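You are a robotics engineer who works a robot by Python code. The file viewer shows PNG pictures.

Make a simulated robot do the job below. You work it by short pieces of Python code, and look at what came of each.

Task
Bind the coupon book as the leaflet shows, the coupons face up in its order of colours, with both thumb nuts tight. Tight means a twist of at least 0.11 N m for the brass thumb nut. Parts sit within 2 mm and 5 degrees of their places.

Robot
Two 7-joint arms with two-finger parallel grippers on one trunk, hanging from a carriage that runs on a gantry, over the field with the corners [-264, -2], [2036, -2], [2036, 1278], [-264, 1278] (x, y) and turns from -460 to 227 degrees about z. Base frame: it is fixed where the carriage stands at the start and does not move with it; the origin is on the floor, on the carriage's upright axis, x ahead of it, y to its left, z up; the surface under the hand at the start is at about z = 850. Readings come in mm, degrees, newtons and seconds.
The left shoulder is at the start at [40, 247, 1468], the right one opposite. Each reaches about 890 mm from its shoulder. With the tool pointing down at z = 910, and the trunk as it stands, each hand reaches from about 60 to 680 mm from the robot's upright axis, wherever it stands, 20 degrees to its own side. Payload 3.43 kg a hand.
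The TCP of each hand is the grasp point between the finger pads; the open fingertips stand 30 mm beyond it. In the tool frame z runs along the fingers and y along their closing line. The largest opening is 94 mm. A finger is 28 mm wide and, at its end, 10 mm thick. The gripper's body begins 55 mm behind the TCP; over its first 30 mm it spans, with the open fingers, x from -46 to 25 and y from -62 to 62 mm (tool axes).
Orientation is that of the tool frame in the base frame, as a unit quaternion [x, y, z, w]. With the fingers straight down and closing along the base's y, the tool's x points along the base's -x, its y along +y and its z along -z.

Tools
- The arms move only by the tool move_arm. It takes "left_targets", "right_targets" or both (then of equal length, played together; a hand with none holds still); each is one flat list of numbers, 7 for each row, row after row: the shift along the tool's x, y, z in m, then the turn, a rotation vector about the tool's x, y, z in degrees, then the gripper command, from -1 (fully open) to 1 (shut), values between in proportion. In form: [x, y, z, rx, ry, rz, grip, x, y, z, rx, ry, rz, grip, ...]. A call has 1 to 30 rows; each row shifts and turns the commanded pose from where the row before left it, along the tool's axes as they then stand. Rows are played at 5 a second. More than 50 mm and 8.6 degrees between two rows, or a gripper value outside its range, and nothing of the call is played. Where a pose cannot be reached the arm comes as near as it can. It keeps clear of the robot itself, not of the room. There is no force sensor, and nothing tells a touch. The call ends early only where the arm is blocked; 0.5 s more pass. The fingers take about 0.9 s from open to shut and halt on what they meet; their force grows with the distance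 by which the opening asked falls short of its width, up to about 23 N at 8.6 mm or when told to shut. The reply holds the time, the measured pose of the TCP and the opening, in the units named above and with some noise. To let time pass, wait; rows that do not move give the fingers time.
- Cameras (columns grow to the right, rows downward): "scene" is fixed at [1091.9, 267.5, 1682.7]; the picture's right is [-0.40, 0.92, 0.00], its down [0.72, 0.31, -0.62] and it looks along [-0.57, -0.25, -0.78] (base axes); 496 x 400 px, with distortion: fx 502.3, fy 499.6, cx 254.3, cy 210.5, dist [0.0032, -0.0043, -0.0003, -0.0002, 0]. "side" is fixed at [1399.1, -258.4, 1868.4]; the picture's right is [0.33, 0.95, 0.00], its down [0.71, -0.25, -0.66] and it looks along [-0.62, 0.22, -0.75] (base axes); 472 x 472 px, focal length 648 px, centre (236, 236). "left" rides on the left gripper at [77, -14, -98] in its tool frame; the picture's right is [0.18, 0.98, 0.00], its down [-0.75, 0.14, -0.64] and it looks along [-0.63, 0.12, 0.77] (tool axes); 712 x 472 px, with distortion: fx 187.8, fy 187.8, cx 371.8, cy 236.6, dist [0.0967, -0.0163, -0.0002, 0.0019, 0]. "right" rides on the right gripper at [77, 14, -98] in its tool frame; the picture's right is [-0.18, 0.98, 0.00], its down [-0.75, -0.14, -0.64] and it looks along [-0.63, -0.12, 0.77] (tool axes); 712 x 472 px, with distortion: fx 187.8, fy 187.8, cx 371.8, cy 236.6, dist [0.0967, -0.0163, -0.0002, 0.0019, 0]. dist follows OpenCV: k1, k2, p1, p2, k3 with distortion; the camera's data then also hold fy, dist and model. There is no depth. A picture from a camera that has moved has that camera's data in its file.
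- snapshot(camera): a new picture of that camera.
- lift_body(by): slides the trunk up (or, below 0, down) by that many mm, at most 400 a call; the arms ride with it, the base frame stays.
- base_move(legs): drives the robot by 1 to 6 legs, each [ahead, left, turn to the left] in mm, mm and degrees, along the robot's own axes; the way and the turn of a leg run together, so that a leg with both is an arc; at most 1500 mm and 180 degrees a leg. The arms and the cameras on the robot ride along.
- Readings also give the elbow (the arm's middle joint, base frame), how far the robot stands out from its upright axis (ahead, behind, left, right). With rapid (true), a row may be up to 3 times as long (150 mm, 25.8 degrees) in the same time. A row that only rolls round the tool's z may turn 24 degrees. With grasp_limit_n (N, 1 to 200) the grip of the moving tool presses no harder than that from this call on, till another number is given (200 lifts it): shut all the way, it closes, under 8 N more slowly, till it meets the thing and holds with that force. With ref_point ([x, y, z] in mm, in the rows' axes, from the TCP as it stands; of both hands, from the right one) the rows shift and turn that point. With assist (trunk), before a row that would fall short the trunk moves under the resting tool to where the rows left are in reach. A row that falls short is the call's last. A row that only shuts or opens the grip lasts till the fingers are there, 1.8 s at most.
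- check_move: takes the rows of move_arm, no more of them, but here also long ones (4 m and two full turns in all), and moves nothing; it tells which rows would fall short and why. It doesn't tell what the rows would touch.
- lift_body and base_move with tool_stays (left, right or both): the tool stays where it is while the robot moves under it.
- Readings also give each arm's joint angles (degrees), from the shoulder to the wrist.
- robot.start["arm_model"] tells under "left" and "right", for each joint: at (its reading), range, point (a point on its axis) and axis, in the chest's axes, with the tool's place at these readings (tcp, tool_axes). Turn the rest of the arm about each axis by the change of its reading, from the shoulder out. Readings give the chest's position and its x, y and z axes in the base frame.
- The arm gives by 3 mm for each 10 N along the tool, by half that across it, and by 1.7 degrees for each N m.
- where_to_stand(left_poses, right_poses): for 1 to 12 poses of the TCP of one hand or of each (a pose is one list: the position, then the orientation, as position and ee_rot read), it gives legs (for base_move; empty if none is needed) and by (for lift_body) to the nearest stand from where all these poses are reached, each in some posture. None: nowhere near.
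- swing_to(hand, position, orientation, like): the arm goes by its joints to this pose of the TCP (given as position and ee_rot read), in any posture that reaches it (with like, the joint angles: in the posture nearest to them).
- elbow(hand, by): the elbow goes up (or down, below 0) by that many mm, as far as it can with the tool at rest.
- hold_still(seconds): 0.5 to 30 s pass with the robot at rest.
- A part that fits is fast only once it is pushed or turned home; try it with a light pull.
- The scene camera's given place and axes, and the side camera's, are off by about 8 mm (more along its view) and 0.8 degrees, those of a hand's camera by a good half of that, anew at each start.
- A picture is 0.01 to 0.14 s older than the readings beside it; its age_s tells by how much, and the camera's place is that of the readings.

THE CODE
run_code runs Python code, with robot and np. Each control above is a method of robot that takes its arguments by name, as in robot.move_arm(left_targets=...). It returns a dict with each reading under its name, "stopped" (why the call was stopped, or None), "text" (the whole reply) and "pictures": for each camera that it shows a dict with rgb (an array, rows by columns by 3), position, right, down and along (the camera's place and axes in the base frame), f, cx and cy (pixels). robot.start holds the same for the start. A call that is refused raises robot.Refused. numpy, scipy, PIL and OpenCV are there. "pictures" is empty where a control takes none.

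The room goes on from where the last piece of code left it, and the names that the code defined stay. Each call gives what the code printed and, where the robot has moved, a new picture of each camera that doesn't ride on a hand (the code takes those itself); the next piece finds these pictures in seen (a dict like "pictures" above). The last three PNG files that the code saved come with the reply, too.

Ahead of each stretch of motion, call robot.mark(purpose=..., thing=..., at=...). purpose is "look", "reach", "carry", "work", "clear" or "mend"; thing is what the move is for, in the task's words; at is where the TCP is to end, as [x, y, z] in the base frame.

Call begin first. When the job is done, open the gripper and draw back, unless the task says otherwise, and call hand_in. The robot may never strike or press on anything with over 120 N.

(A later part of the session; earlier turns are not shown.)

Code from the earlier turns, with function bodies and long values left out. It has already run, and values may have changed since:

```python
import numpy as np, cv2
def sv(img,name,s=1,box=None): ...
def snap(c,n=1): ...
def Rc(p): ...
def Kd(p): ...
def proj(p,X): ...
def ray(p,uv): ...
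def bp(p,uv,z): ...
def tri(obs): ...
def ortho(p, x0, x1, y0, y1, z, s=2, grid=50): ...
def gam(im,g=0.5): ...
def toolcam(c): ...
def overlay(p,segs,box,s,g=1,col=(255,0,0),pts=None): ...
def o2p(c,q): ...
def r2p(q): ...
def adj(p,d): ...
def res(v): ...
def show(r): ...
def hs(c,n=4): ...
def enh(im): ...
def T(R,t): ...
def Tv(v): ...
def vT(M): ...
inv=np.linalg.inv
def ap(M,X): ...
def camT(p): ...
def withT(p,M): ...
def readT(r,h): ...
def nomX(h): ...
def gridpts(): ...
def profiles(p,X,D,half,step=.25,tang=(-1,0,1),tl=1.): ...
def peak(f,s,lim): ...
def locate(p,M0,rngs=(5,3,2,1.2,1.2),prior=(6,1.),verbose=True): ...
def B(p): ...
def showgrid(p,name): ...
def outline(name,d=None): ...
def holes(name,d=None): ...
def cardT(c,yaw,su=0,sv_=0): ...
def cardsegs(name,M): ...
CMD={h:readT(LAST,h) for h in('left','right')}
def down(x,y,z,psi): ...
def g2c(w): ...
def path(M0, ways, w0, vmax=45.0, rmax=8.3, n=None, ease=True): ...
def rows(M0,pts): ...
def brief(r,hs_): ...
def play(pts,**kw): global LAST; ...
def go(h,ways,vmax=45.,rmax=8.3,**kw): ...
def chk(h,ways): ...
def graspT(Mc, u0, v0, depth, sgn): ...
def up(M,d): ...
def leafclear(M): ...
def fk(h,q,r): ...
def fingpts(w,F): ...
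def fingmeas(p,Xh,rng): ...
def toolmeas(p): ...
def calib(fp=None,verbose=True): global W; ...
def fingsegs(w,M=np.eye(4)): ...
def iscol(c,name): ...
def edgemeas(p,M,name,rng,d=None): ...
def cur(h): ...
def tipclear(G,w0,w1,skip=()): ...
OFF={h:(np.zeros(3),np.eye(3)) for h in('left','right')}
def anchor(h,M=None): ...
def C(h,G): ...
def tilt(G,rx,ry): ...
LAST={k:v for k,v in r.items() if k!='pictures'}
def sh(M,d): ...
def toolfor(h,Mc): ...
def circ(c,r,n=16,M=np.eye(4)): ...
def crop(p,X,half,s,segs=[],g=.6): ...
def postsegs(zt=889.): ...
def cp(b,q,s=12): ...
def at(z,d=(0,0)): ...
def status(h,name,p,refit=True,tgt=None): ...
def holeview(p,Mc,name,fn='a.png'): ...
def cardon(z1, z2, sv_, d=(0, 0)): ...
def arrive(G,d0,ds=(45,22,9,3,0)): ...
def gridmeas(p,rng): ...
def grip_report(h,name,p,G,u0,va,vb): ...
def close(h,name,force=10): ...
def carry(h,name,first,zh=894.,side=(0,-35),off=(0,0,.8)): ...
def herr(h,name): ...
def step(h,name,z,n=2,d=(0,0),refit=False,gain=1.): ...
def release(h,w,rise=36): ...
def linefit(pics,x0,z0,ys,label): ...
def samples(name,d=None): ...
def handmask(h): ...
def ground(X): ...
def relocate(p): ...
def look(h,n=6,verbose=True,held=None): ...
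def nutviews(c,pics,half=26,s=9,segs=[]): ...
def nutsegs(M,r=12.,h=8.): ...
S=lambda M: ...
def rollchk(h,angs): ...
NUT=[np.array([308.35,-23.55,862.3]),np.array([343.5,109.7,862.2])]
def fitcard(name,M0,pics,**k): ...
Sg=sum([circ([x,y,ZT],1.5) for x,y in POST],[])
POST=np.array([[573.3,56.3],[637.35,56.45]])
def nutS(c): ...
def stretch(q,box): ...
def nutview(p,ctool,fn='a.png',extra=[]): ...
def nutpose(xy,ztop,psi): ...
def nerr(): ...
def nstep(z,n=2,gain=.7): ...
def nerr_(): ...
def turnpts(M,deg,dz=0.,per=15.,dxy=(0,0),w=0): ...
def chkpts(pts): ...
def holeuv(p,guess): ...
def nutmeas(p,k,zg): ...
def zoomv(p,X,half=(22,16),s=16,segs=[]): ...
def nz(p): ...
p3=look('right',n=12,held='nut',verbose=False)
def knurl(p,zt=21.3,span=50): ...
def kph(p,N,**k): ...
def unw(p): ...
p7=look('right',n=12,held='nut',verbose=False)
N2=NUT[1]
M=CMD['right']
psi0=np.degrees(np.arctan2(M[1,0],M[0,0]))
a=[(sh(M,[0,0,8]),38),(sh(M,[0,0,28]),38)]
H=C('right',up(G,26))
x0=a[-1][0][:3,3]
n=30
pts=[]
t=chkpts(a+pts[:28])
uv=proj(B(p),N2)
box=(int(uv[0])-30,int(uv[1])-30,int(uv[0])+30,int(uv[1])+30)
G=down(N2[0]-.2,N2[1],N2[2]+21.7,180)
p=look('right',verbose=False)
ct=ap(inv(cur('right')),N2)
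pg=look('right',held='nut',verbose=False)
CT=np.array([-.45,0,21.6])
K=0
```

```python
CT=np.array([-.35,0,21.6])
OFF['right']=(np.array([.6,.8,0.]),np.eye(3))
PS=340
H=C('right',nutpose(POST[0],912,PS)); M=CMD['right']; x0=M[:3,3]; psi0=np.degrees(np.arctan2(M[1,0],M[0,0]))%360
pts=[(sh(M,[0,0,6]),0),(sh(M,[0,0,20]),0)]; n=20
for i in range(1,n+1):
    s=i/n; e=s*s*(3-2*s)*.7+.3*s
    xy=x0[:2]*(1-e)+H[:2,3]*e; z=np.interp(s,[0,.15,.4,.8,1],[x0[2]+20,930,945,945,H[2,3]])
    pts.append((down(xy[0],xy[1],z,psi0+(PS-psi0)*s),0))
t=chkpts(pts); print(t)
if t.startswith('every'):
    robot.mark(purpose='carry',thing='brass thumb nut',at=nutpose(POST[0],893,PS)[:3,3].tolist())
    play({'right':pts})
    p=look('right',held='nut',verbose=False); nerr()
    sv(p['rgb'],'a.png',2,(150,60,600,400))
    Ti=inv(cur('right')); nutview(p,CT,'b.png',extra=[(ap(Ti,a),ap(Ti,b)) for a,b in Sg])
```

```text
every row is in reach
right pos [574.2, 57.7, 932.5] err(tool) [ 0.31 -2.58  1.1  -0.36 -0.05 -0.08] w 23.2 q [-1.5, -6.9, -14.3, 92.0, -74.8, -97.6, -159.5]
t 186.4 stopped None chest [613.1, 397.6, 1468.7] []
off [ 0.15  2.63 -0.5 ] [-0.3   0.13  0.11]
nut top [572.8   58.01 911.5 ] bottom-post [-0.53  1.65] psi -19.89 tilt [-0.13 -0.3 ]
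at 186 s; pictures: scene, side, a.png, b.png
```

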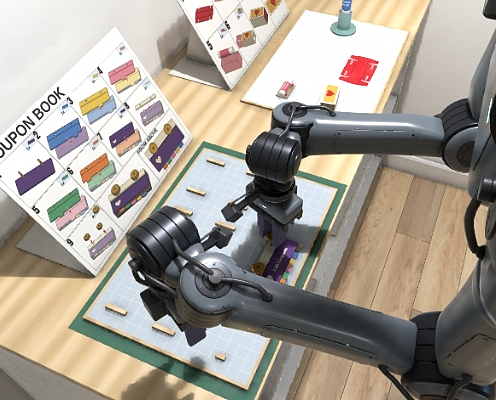

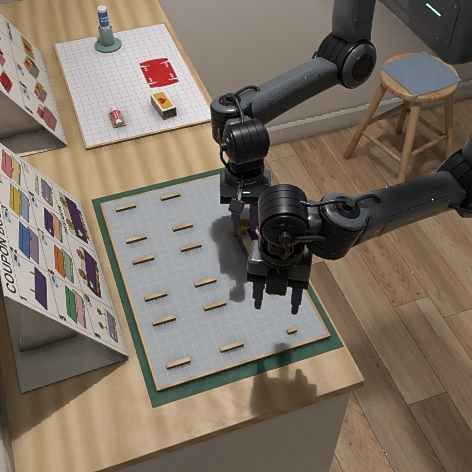

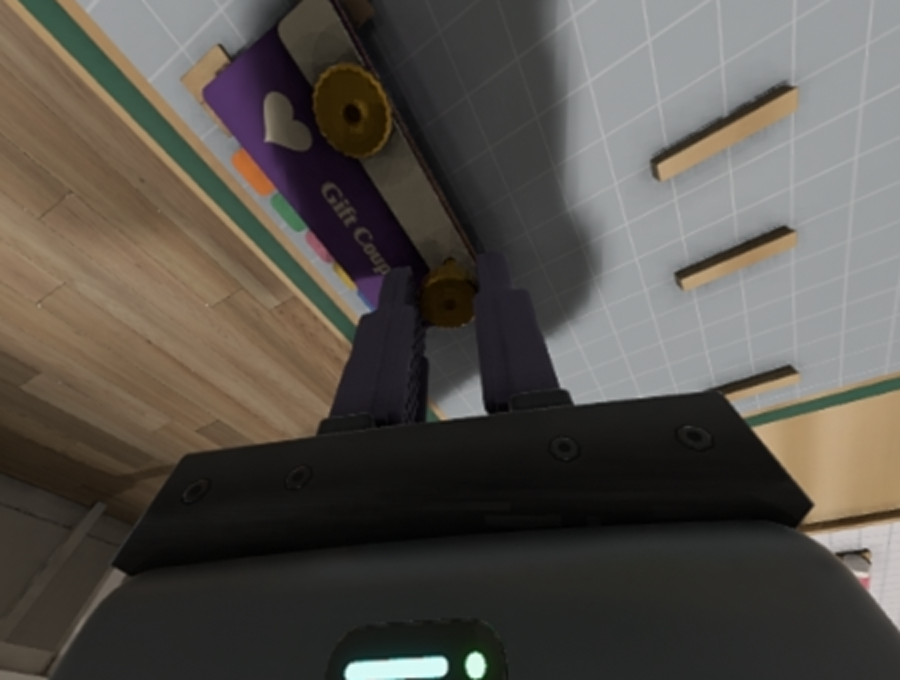

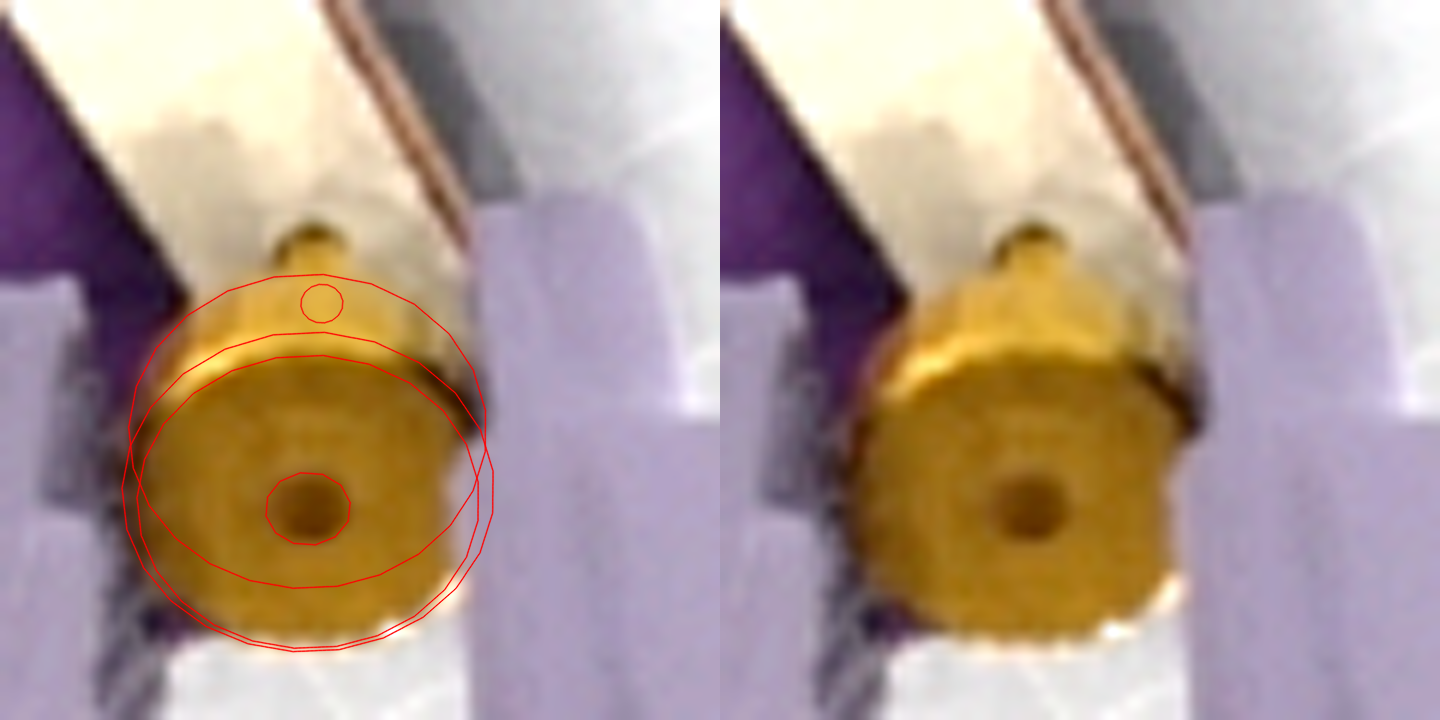

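```python
q=B(p); uv,rr,dd=holeuv(p,proj(q,np.r_[POST[1],889.9])); print(bp(q,uv,889.9),rr,dd)
S1=nutS(np.r_[POST[1],889.9]); S0=circ(np.r_[POST[0],878],3.0,16)
sv(np.hstack([zoomv(p,np.r_[POST[1],889.9],half=(30,30),s=10,segs=S1),zoomv(p,np.r_[POST[0],878],half=(10,10),s=30,segs=S0)]),'a.png')
```

```text
[636.96  56.28 889.9 ] 4.895912070090289 0.7573715573511985
at 186 s; pictures: a.png
```

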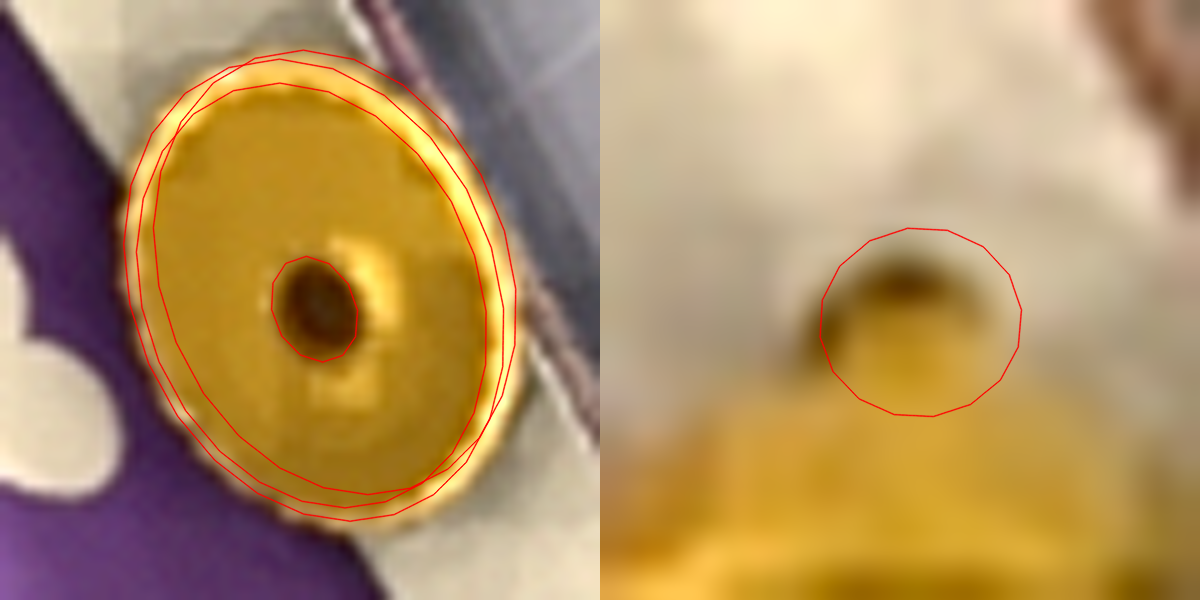

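```python
POST0=POST.copy(); POST=np.array([[572.95,56.6],[636.96,56.28]])
robot.mark(purpose='carry',thing='brass thumb nut',at=nutpose(POST[0],893,PS)[:3,3].tolist())
p,e=nstep(900.3,4,gain=.85)
if e<.6:
    p,e=nstep(896)
    if e<.6: p,e=nstep(893.4)
nutview(p,CT,'b.png'); sv(p['rgb'],'a.png',2,(150,60,600,400))
```

```text
right pos [573.0, 54.3, 921.2] err(tool) [-0.2  -0.    1.2  -0.36 -0.05  0.04] w 23.2 q [0.4, -3.8, -17.6, 89.8, -73.8, -93.8, -156.8]
t 187.6 stopped None chest [613.1, 397.5, 1468.7] []
off [-0.75  1.03 -0.12] [-0.32  0.11 -0.03]
nut top [572.06  55.26 900.68] bottom-post [-0.91 -1.41] psi -20.03 tilt [-0.11 -0.32]
at 188 s; pictures: scene, side, b.png, a.png
```

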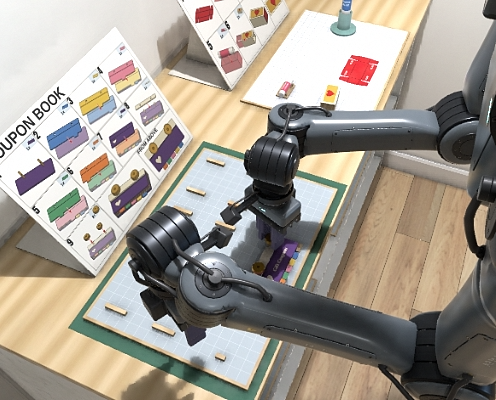

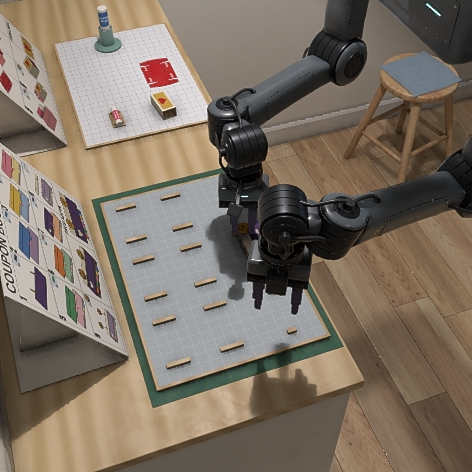

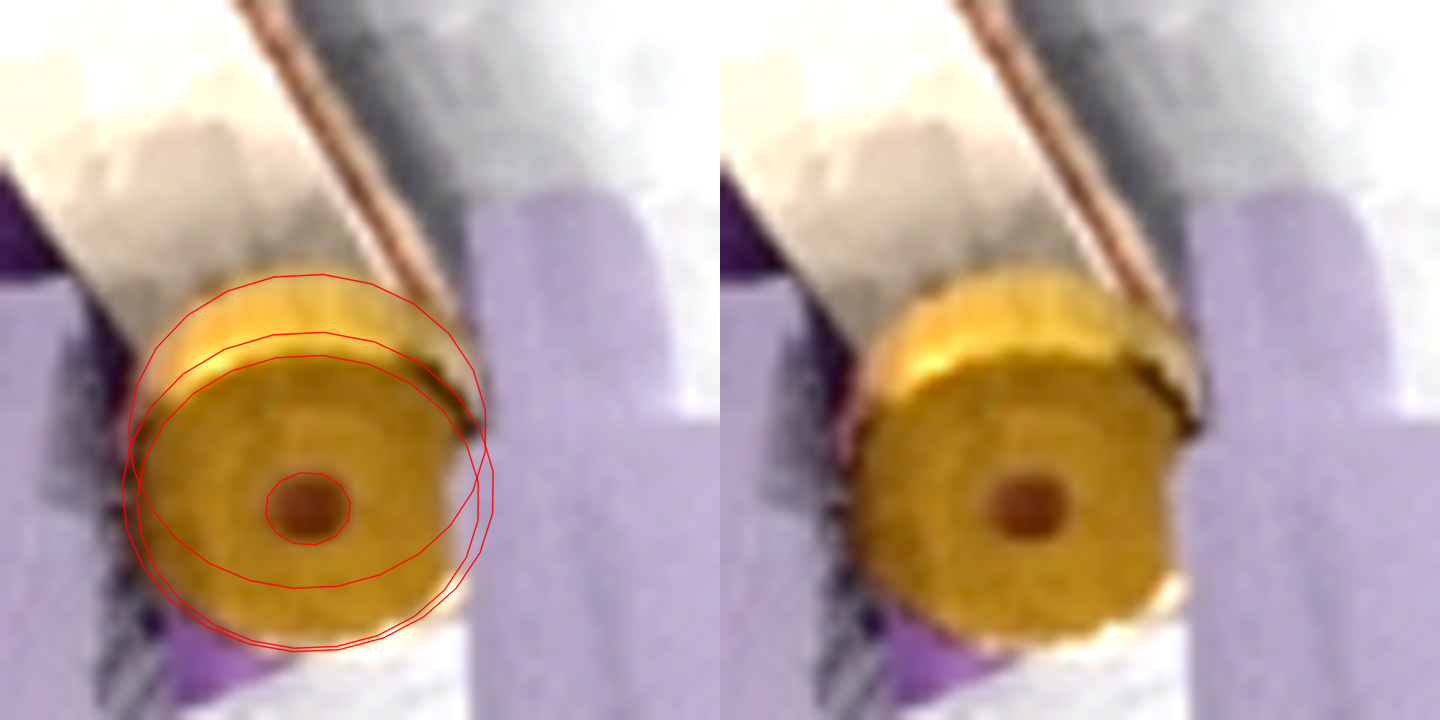

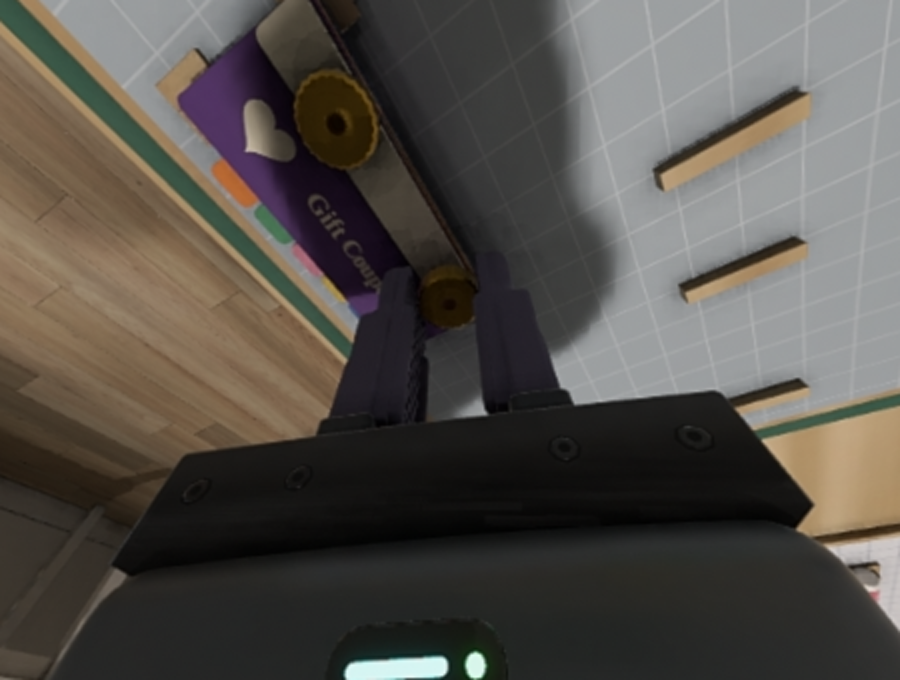

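```python
p,e=nstep(899.3,2,gain=.85)
if e<.55:
    p,e=nstep(896)
    if e<.6: p,e=nstep(893.4)
nutview(p,CT,'b.png')
```

```text
right pos [575.0, 57.6, 920.2] err(tool) [ 0.24 -2.4   0.81 -0.36 -0.05  0.04] w 23.2 q [-0.1, -3.4, -18.5, 90.3, -71.1, -93.6, -158.6]
t 188.4 stopped None chest [610.9, 398.4, 1467.0] []
off [ 0.67  2.27 -0.16] [-0.21  0.09 -0.06]
nut top [574.27  57.74 899.26] bottom-post [1.3 1.1] psi -20.06 tilt [-0.09 -0.21]
at 188 s; pictures: scene, side, b.png
```

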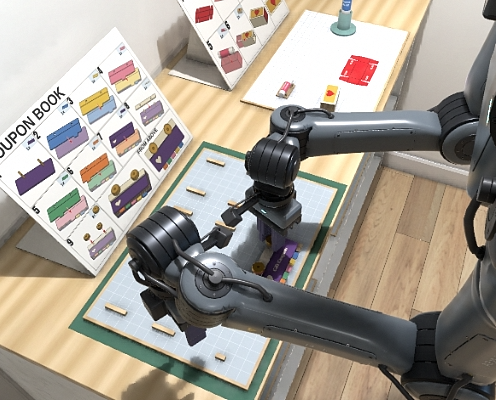

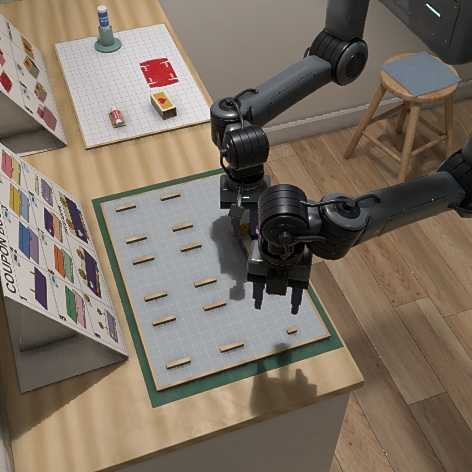

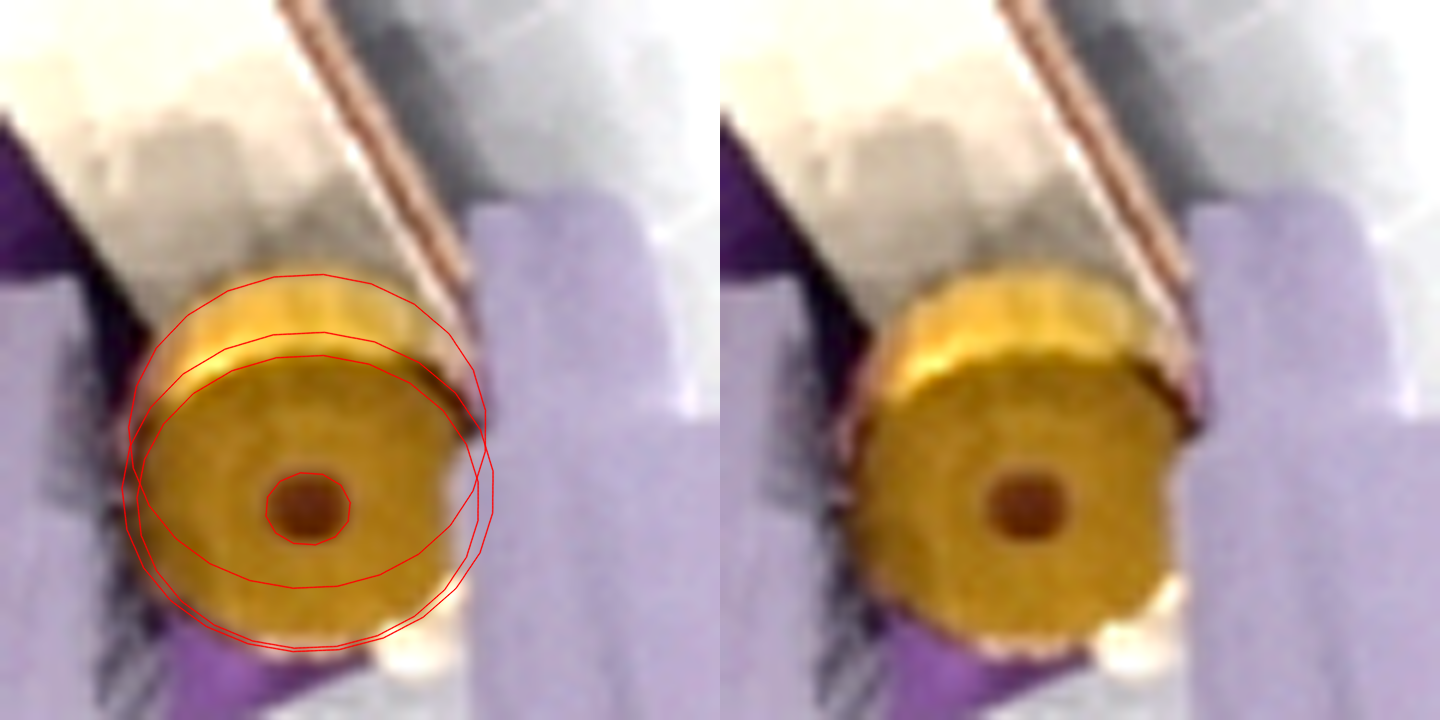

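```python
p,e=nstep(898.9,2,gain=.3)
if e<.6:
    p,e=nstep(896,gain=.3)
    if e<.6: p,e=nstep(893.4,gain=.3)
nutview(p,CT,'b.png')
```

```text
right pos [574.8, 58.6, 920.1] err(tool) [-0.04 -3.71  0.56 -0.36 -0.05 -0.08] w 23.2 q [0.0, -3.0, -18.8, 90.4, -71.1, -93.3, -158.3]
t 189.2 stopped None chest [610.9, 398.3, 1467.1] []
off [ 0.8   2.93 -0.4 ] [-0.34  0.06 -0.03]
nut top [574.02  58.02 898.66] bottom-post [1.05 1.35] psi -20.03 tilt [-0.06 -0.34]
at 189 s; pictures: scene, side, b.png
```

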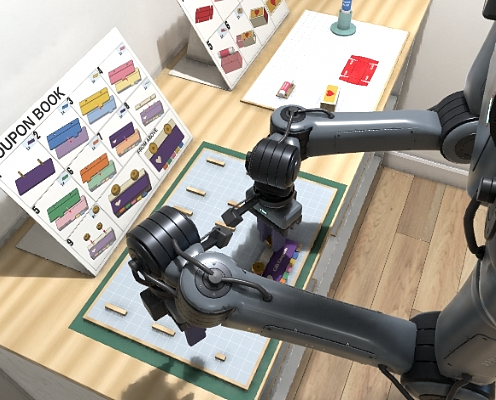

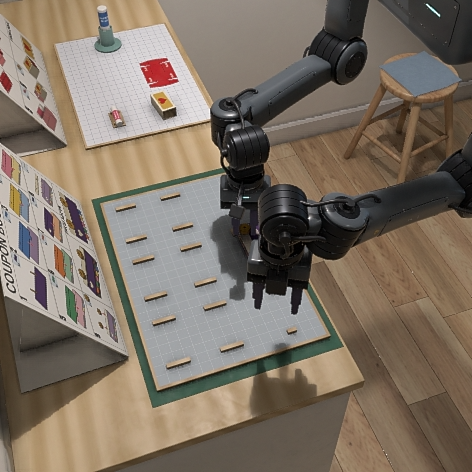

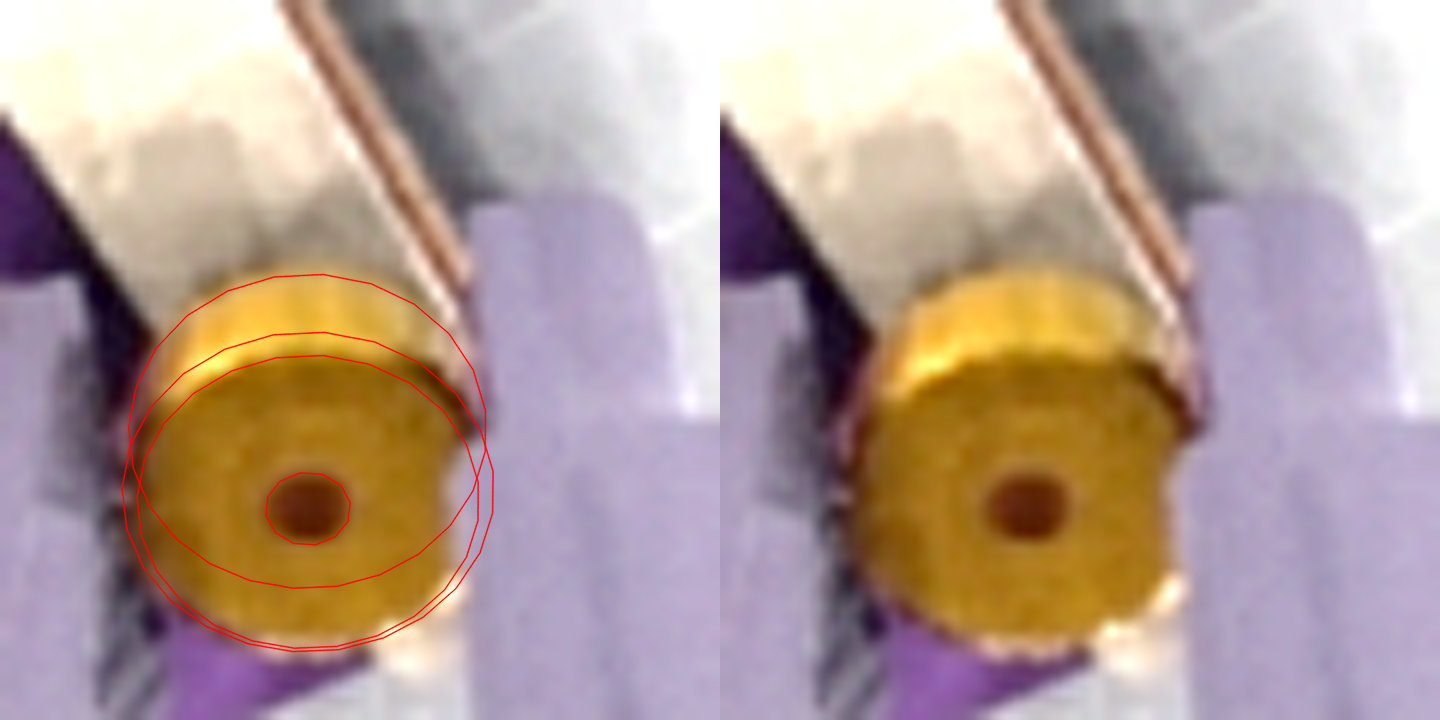

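```python
p,e=nstep(898.9,2,gain=.75)
if e<.6:
    p,e=nstep(896,gain=.4)
    if e<.6: p,e=nstep(893.4,gain=.4)
nutview(p,CT,'b.png')
```

```text
right pos [575.5, 56.9, 921.7] err(tool) [ 1.6  -3.58 -0.8  -0.36 -0.05 -0.08] w 23.2 q [0.0, -3.4, -18.4, 90.3, -71.2, -93.6, -158.5]
t 190.1 stopped None chest [610.9, 398.3, 1467.0] []
off [1.1  2.43 0.22] [-0.3   0.1  -0.04]
nut top [573.52  56.52 899.52] bottom-post [ 0.55 -0.15] psi -20.04 tilt [-0.1 -0.3]
right pos [573.7, 55.7, 917.8] err(tool) [ 0.54 -1.85 -0.42 -0.36 -0.05 -0.08] w 23.2 q [0.6, -2.4, -19.5, 89.7, -70.8, -92.4, -157.9]
t 190.7 stopped None chest [610.8, 398.3, 1467.0] []
off [0.92 2.07 0.09] [-0.29  0.14 -0.03]
nut top [573.09  56.23 895.87] bottom-post [ 0.11 -0.43] psi -20.03 tilt [-0.14 -0.29]
right pos [573.2, 56.6, 914.0] err(tool) [-0.14 -2.38  0.91 -0.36 -0.05 -0.08] w 23.2 q [1.0, -1.6, -20.4, 89.3, -70.4, -91.4, -157.4]
t 191.4 stopped None chest [610.9, 398.3, 1467.0] []
off [ 0.65  2.14 -0.24] [-0.29  0.06 -0.01]
nut top [572.81  56.47 893.07] bottom-post [-0.15 -0.19] psi -20.01 tilt [-0.06 -0.29]
at 191 s; pictures: scene, side, b.png
```

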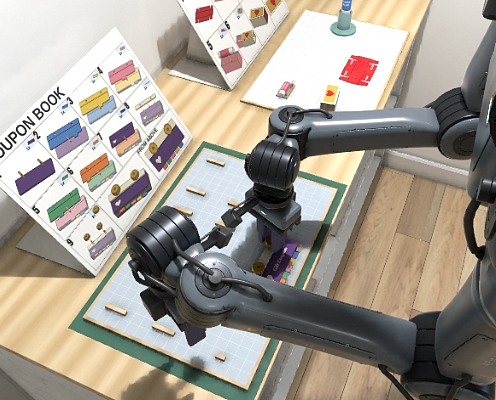

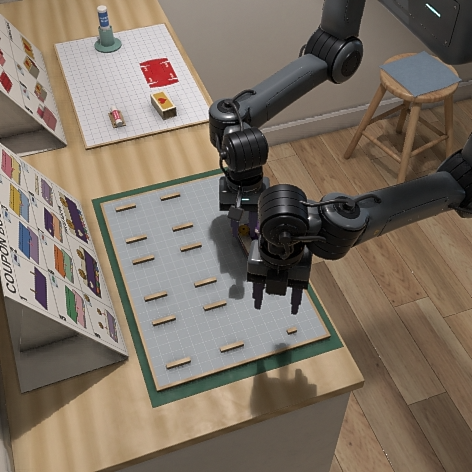

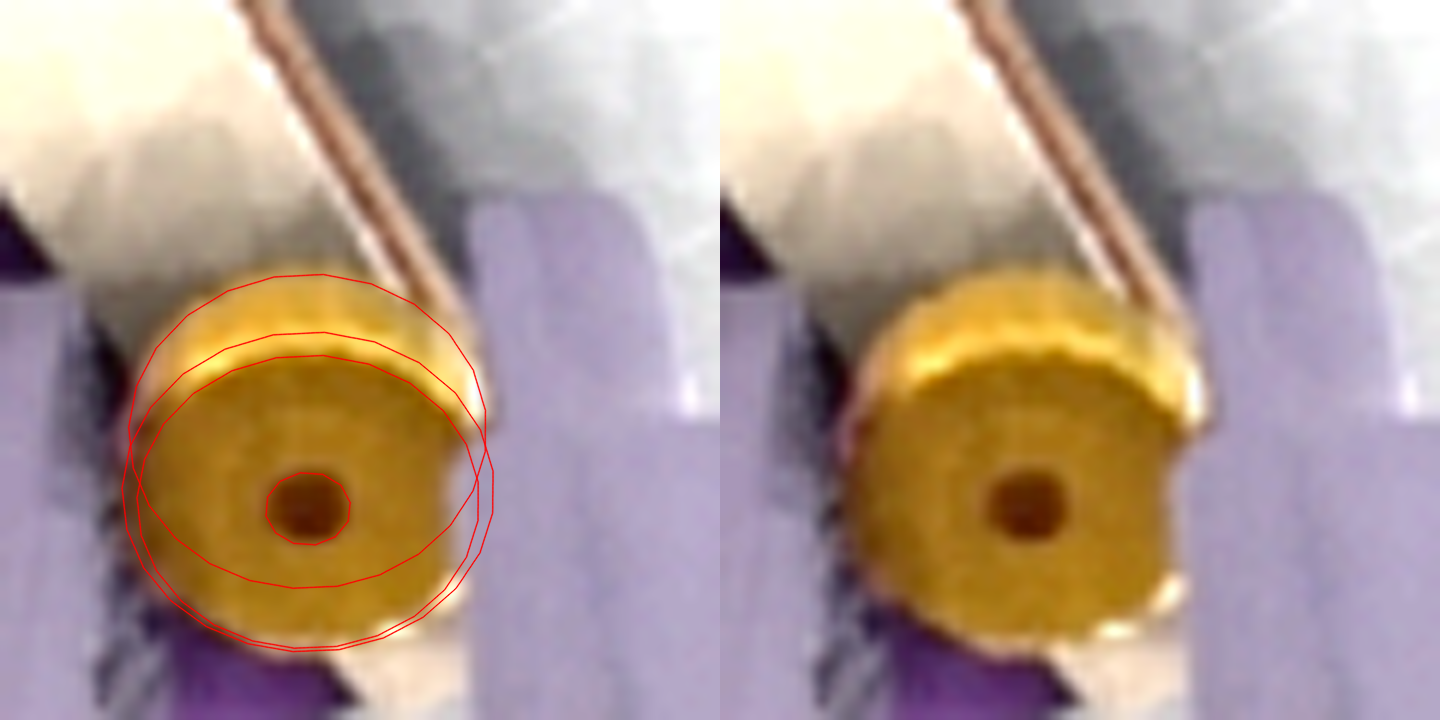

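```python
M=sh(CMD['right'],[0,0,-1.0])
a=turnpts(M,60,-.5,per=15,dxy=(0,.1)); a+=turnpts(a[-1][0],355,-.9,per=21,dxy=(0,.3))
pts=[(M,0)]+a
t=chkpts(pts); print(t)
if t.startswith('every'):
    robot.mark(purpose='work',thing='brass thumb nut',at=[573,56.6,913.5])
    play({'right':pts})
    p=look('right',held='nut',verbose=False); nerr(); print(nutmeas(p,0,892.1))
    nutview(p,CT,'b.png'); sv(p['rgb'],'a.png',2,(150,60,600,400))
```

```text
every row is in reach
right pos [573.6, 56.5, 912.5] err(tool) [-1.59 -1.8   0.01  0.    0.    0.14] w 23.2 q [1.9, -0.6, -46.1, 88.7, 71.1, -91.0, 141.8]
t 196.2 stopped None chest [611.1, 398.3, 1467.2] []
off [0.74 1.57 0.33] [-0.08 -0.02  0.23]
nut top [572.93  56.37 891.24] bottom-post [-0.01 -0.25] psi -74.77 tilt [ 0.02 -0.08]
(array([572.8 ,  56.59, 891.97]), array([-0.1,  1. ]), np.float64(3.23040977535187), np.float64(0.46172326455700513))
at 196 s; pictures: scene, side, b.png, a.png
```

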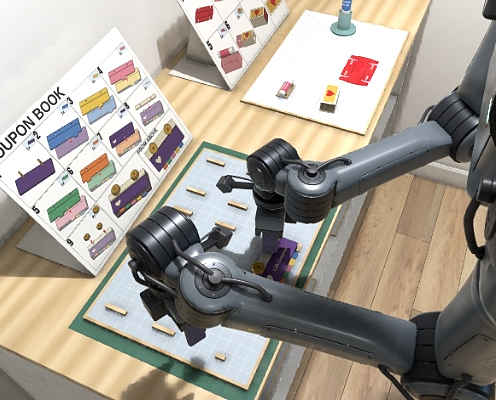

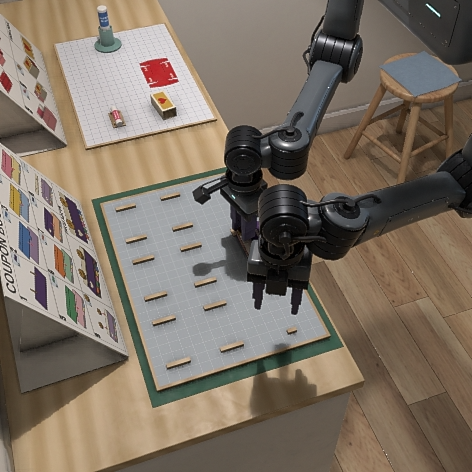

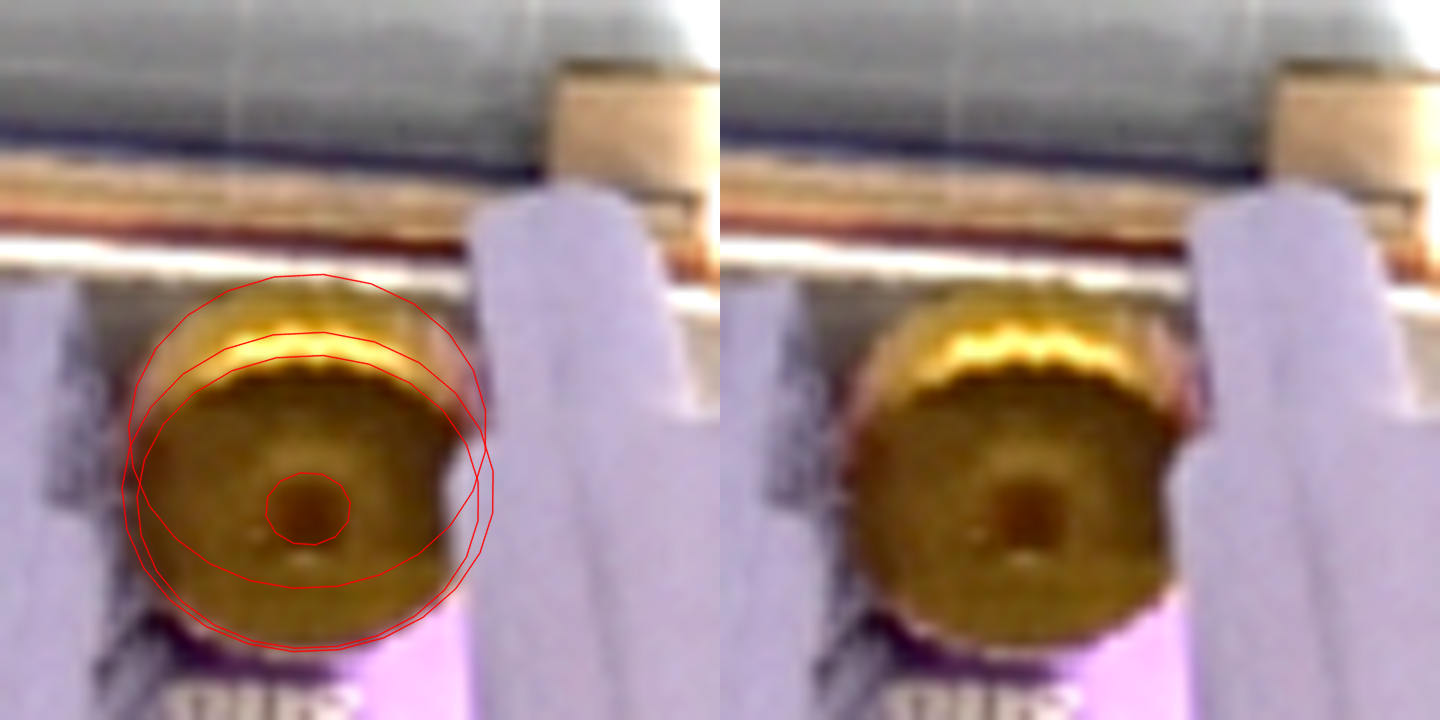

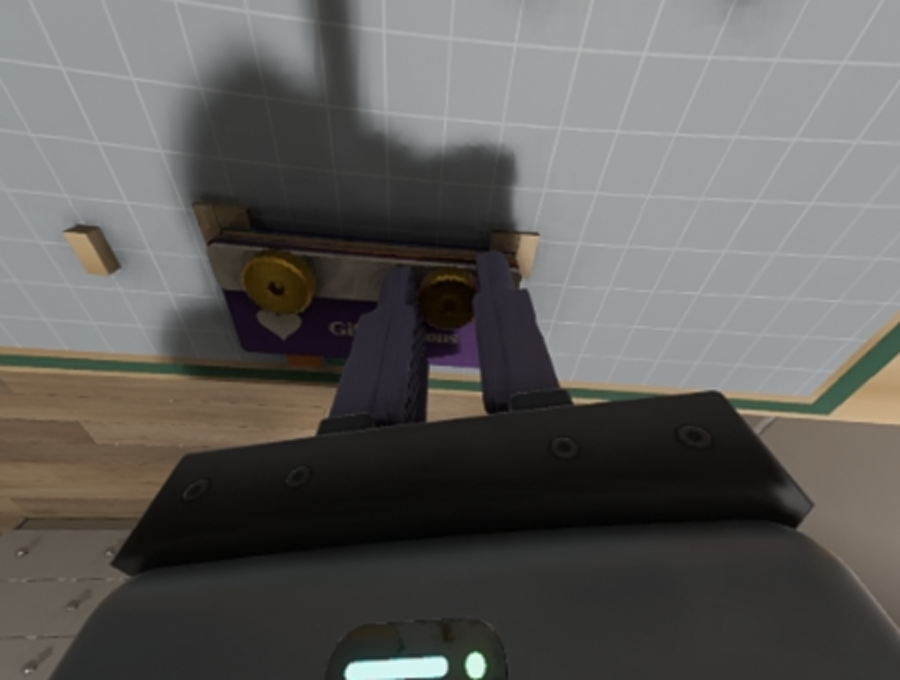

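```python
robot.mark(purpose='reach',thing='brass thumb nut',at=[573,56.6,913])
CT=np.array([-.5,0,21.3])
b=[(CMD['right'],36)]+turnpts(sh(CMD['right'],[0,0,.4]),-415,.6,per=23.1,w=36)
t=chkpts(b); print(t)
if t.startswith('every'):
    play({'right':b})
    p=look('right',held='nut',verbose=False); nerr(); print(nutmeas(p,0,892.))
    ct=ap(inv(cur('right')),np.r_[POST[K],892.]); print(ct); nutview(p,ct,'b.png')
```

```text
every row is in reach
right pos [572.6, 56.6, 910.8] err(tool) [-0.63 -1.68  2.71 -0.21  0.15 -0.3 ] w 36.5 q [2.0, -1.0, -21.0, 88.1, -73.3, -90.4, -154.3]
t 200.8 stopped None chest [610.9, 398.2, 1467.1] []
off [-0.09  1.66 -1.56] [-0.26  0.02  0.44]
nut top [572.04  56.54 890.65] bottom-post [-0.91 -0.11] psi -19.56 tilt [-0.02 -0.26]
(array([572.84,  56.4 , 891.74]), array([-0.87,  0.49]), np.float64(3.440714362359902), np.float64(0.6566595706468331))
[ 0.34 -0.35 19.95]
at 201 s; pictures: scene, side, b.png
```

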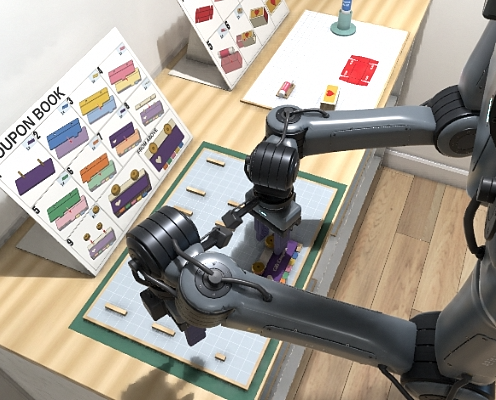

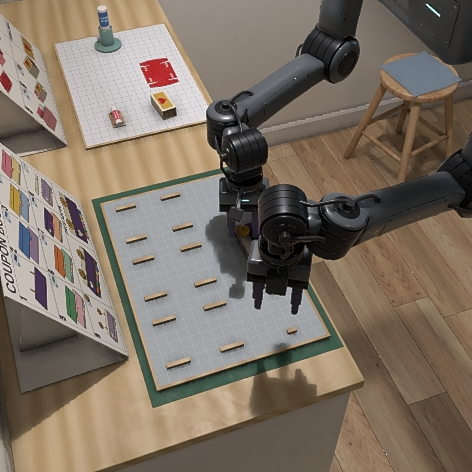

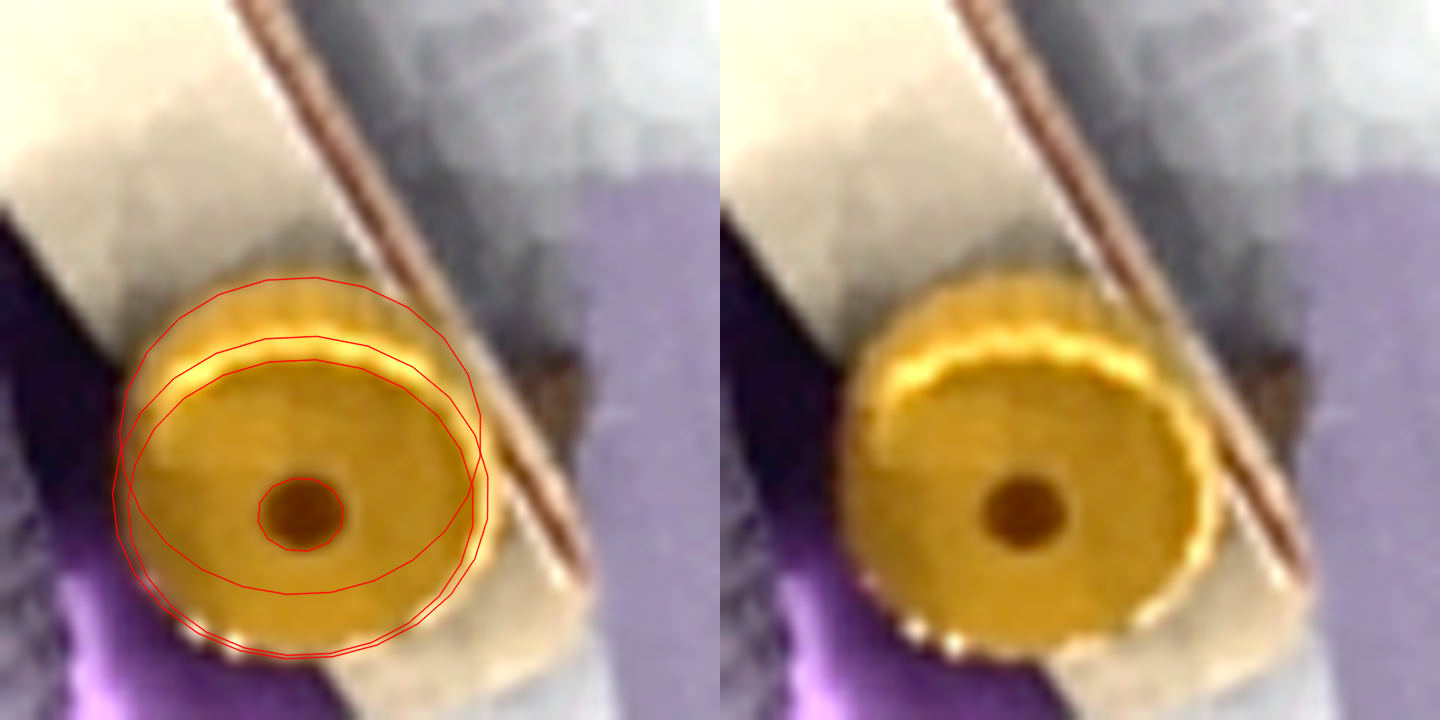

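```python
CT=np.array([.2,0,20.15])
robot.mark(purpose='work',thing='brass thumb nut',at=[573,56.6,911])
M=sh(CMD['right'],[.1,.1,.3])
a=turnpts(M,105,-.9,per=21,dxy=(-.2,0)); a+=turnpts(a[-1][0],310,-.9,per=22.2,dxy=(-.2,0))
play({'right':[(M,0)]+a},grasp_limit_n=12)
p=look('right',held='nut',verbose=False); nerr(); m=nutmeas(p,0,890.9); print(m)
ct=ap(inv(cur('right')),np.r_[POST[K],890.9]); print(ct); nutview(p,ct,'a.png')
if abs(ct[0]-CT[0])<1.5 and abs(ct[1])<1 and not LAST['stopped']:
    robot.mark(purpose='reach',thing='brass thumb nut',at=[573,56.6,912])
    CT=np.array([0,0,20.15])
    b=[(CMD['right'],36)]+turnpts(sh(CMD['right'],[0,0,.8]),-415,1.4,per=23.1,w=36,dxy=(.3,0))
    play({'right':b})
    p=look('right',held='nut',verbose=False); nerr(); print(nutmeas(p,0,890.9))
    ct=ap(inv(cur('right')),np.r_[POST[K],890.9]); print(ct); nutview(p,ct,'b.png')
```

```text
right pos [573.0, 56.7, 910.5] err(tool) [-1.47 -0.96  1.51  0.05  0.25 -0.11] w 21.9 q [1.7, -1.4, -45.5, 87.9, 72.8, -90.1, 139.5]
t 206.0 stopped None chest [610.9, 398.2, 1467.0] []
off [ 0.59  1.43 -1.31] [-0.13  0.01  0.39]
nut top [573.09  56.23 890.55] bottom-post [ 0.14 -0.4 ] psi -74.61 tilt [-0.01 -0.13]
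(array([572.79,  56.58, 890.41]), array([-0.1 ,  0.99]), np.float64(3.447381573619213), np.float64(0.3472604062357404))
[-0.2   0.04 19.8 ]
right pos [572.6, 56.2, 912.6] err(tool) [-0.54 -1.04  1.61 -0.23  0.04 -0.55] w 35.9 q [2.5, -1.3, -20.7, 87.6, -75.5, -90.5, -152.4]
t 210.8 stopped None chest [611.2, 398.2, 1468.0] []
off [ 0.35  1.27 -1.29] [-0.18 -0.04  0.49]
nut top [573.11  56.25 892.77] bottom-post [ 0.17 -0.39] psi -19.51 tilt [ 0.04 -0.18]
(array([572.89,  56.5 , 890.88]), array([-0.87,  0.49]), np.float64(3.369815639225249), np.float64(0.6223403651438737))
[-0.27 -0.28 22.02]
at 211 s; pictures: scene, side, a.png, b.png
```

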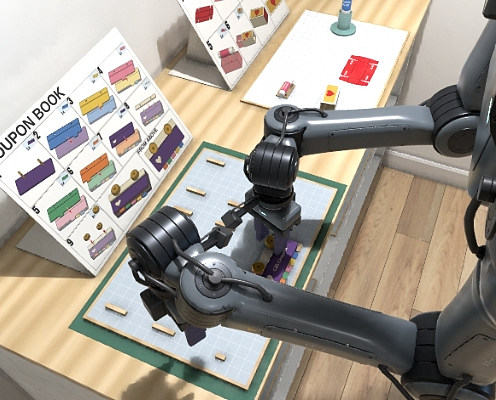

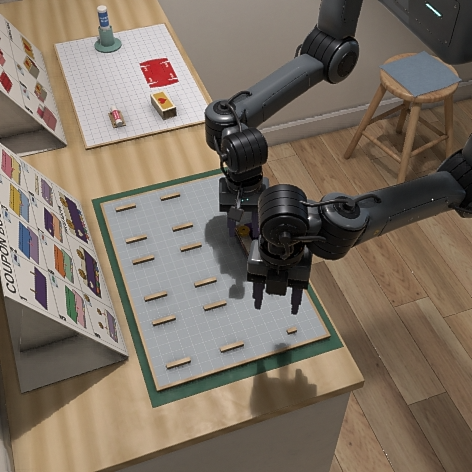

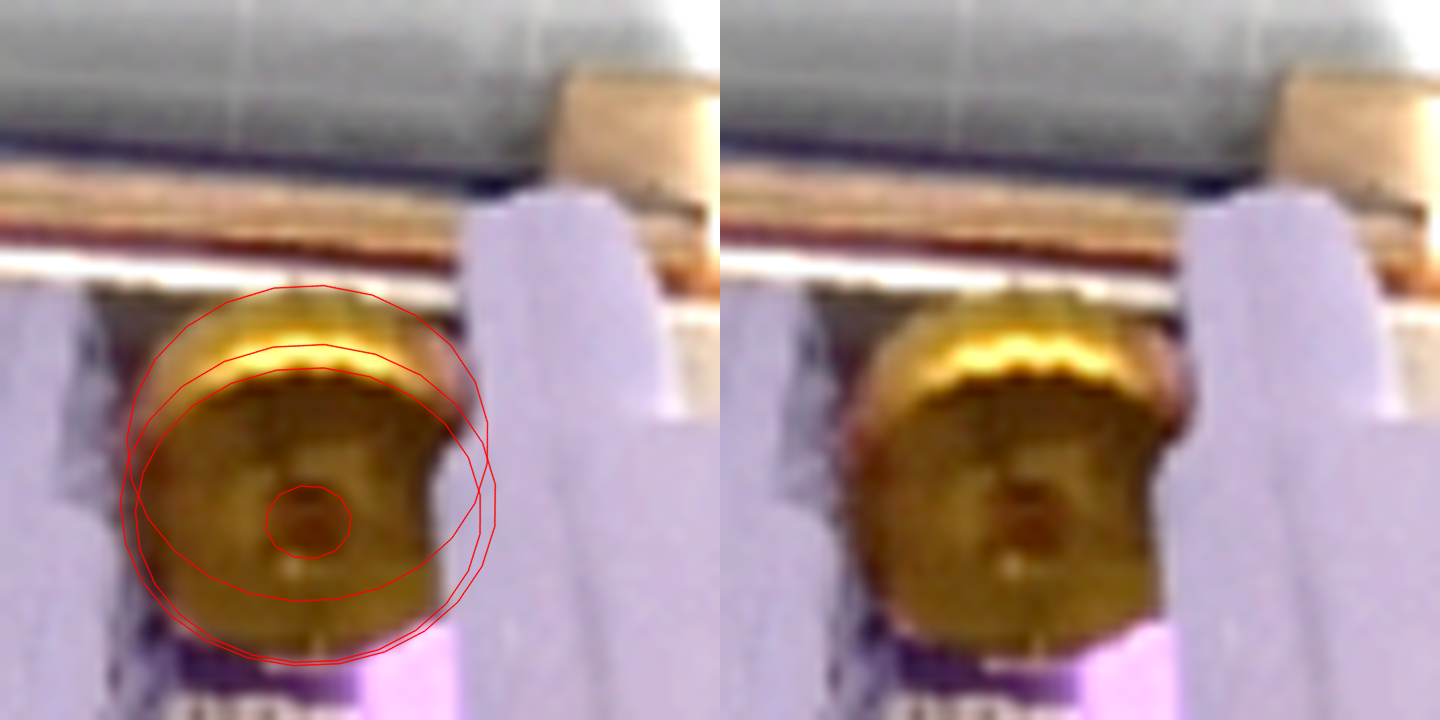

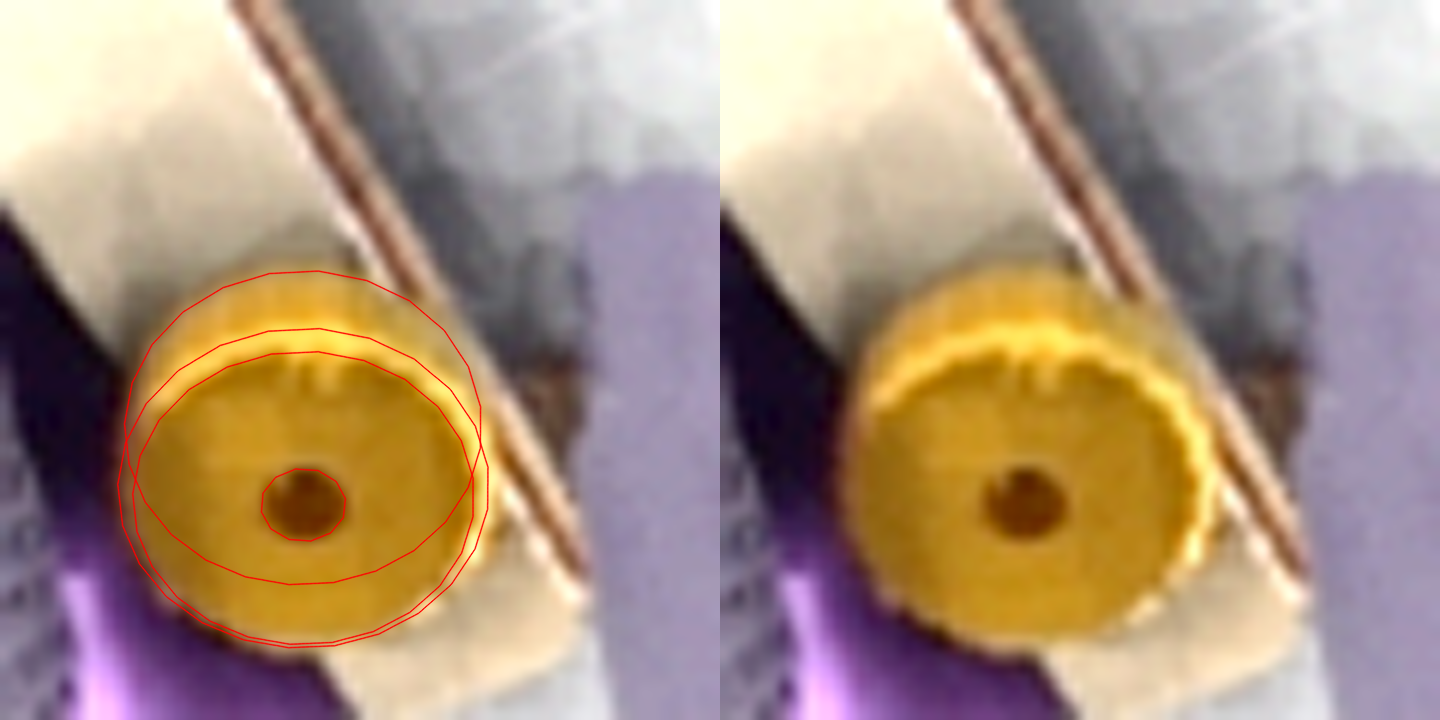

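```python
CT=np.array([-.3,0,21.8])
robot.mark(purpose='work',thing='brass thumb nut',at=[573,56.6,911.8])
M=sh(CMD['right'],[0,.2,-.2])
a=turnpts(M,105,-.7,per=21,dxy=(-.1,.1)); a+=turnpts(a[-1][0],320,-.9,per=21.4,dxy=(-.1,0))
t=chkpts([(M,0)]+a); print(t)
if t.startswith('every'):
    play({'right':[(M,0)]+a},grasp_limit_n=18)
    p1=look('right',n=12,held='nut',verbose=False); nerr(); m=nutmeas(p1,0,890.); print(m)
    ct=ap(inv(cur('right')),np.r_[POST[K],890.]); print(ct); nutview(p1,ct,'b.png'); sv(p1['rgb'],'a.png',2,(150,60,600,400))
```

```text
every row is in reach
right pos [573.5, 56.7, 911.0] err(tool) [-1.45 -1.34  1.41  0.23  0.42 -0.11] w 21.8 q [1.7, -1.5, -45.5, 88.2, 74.0, -90.0, 148.1]
t 216.3 stopped None chest [612.8, 396.9, 1466.8] []
off [ 0.64  1.24 -1.17] [-0.38 -0.17  0.34]
nut top [572.98  56.53 889.44] bottom-post [ 0.06 -0.15] psi -84.66 tilt [ 0.17 -0.38]
(array([572.71,  56.62, 890.42]), array([0.08, 1.  ]), np.float64(3.3331105756605557), np.float64(0.5050558980401814))
[-0.36  0.02 21.24]
at 216 s; pictures: scene, side, b.png, a.png
```

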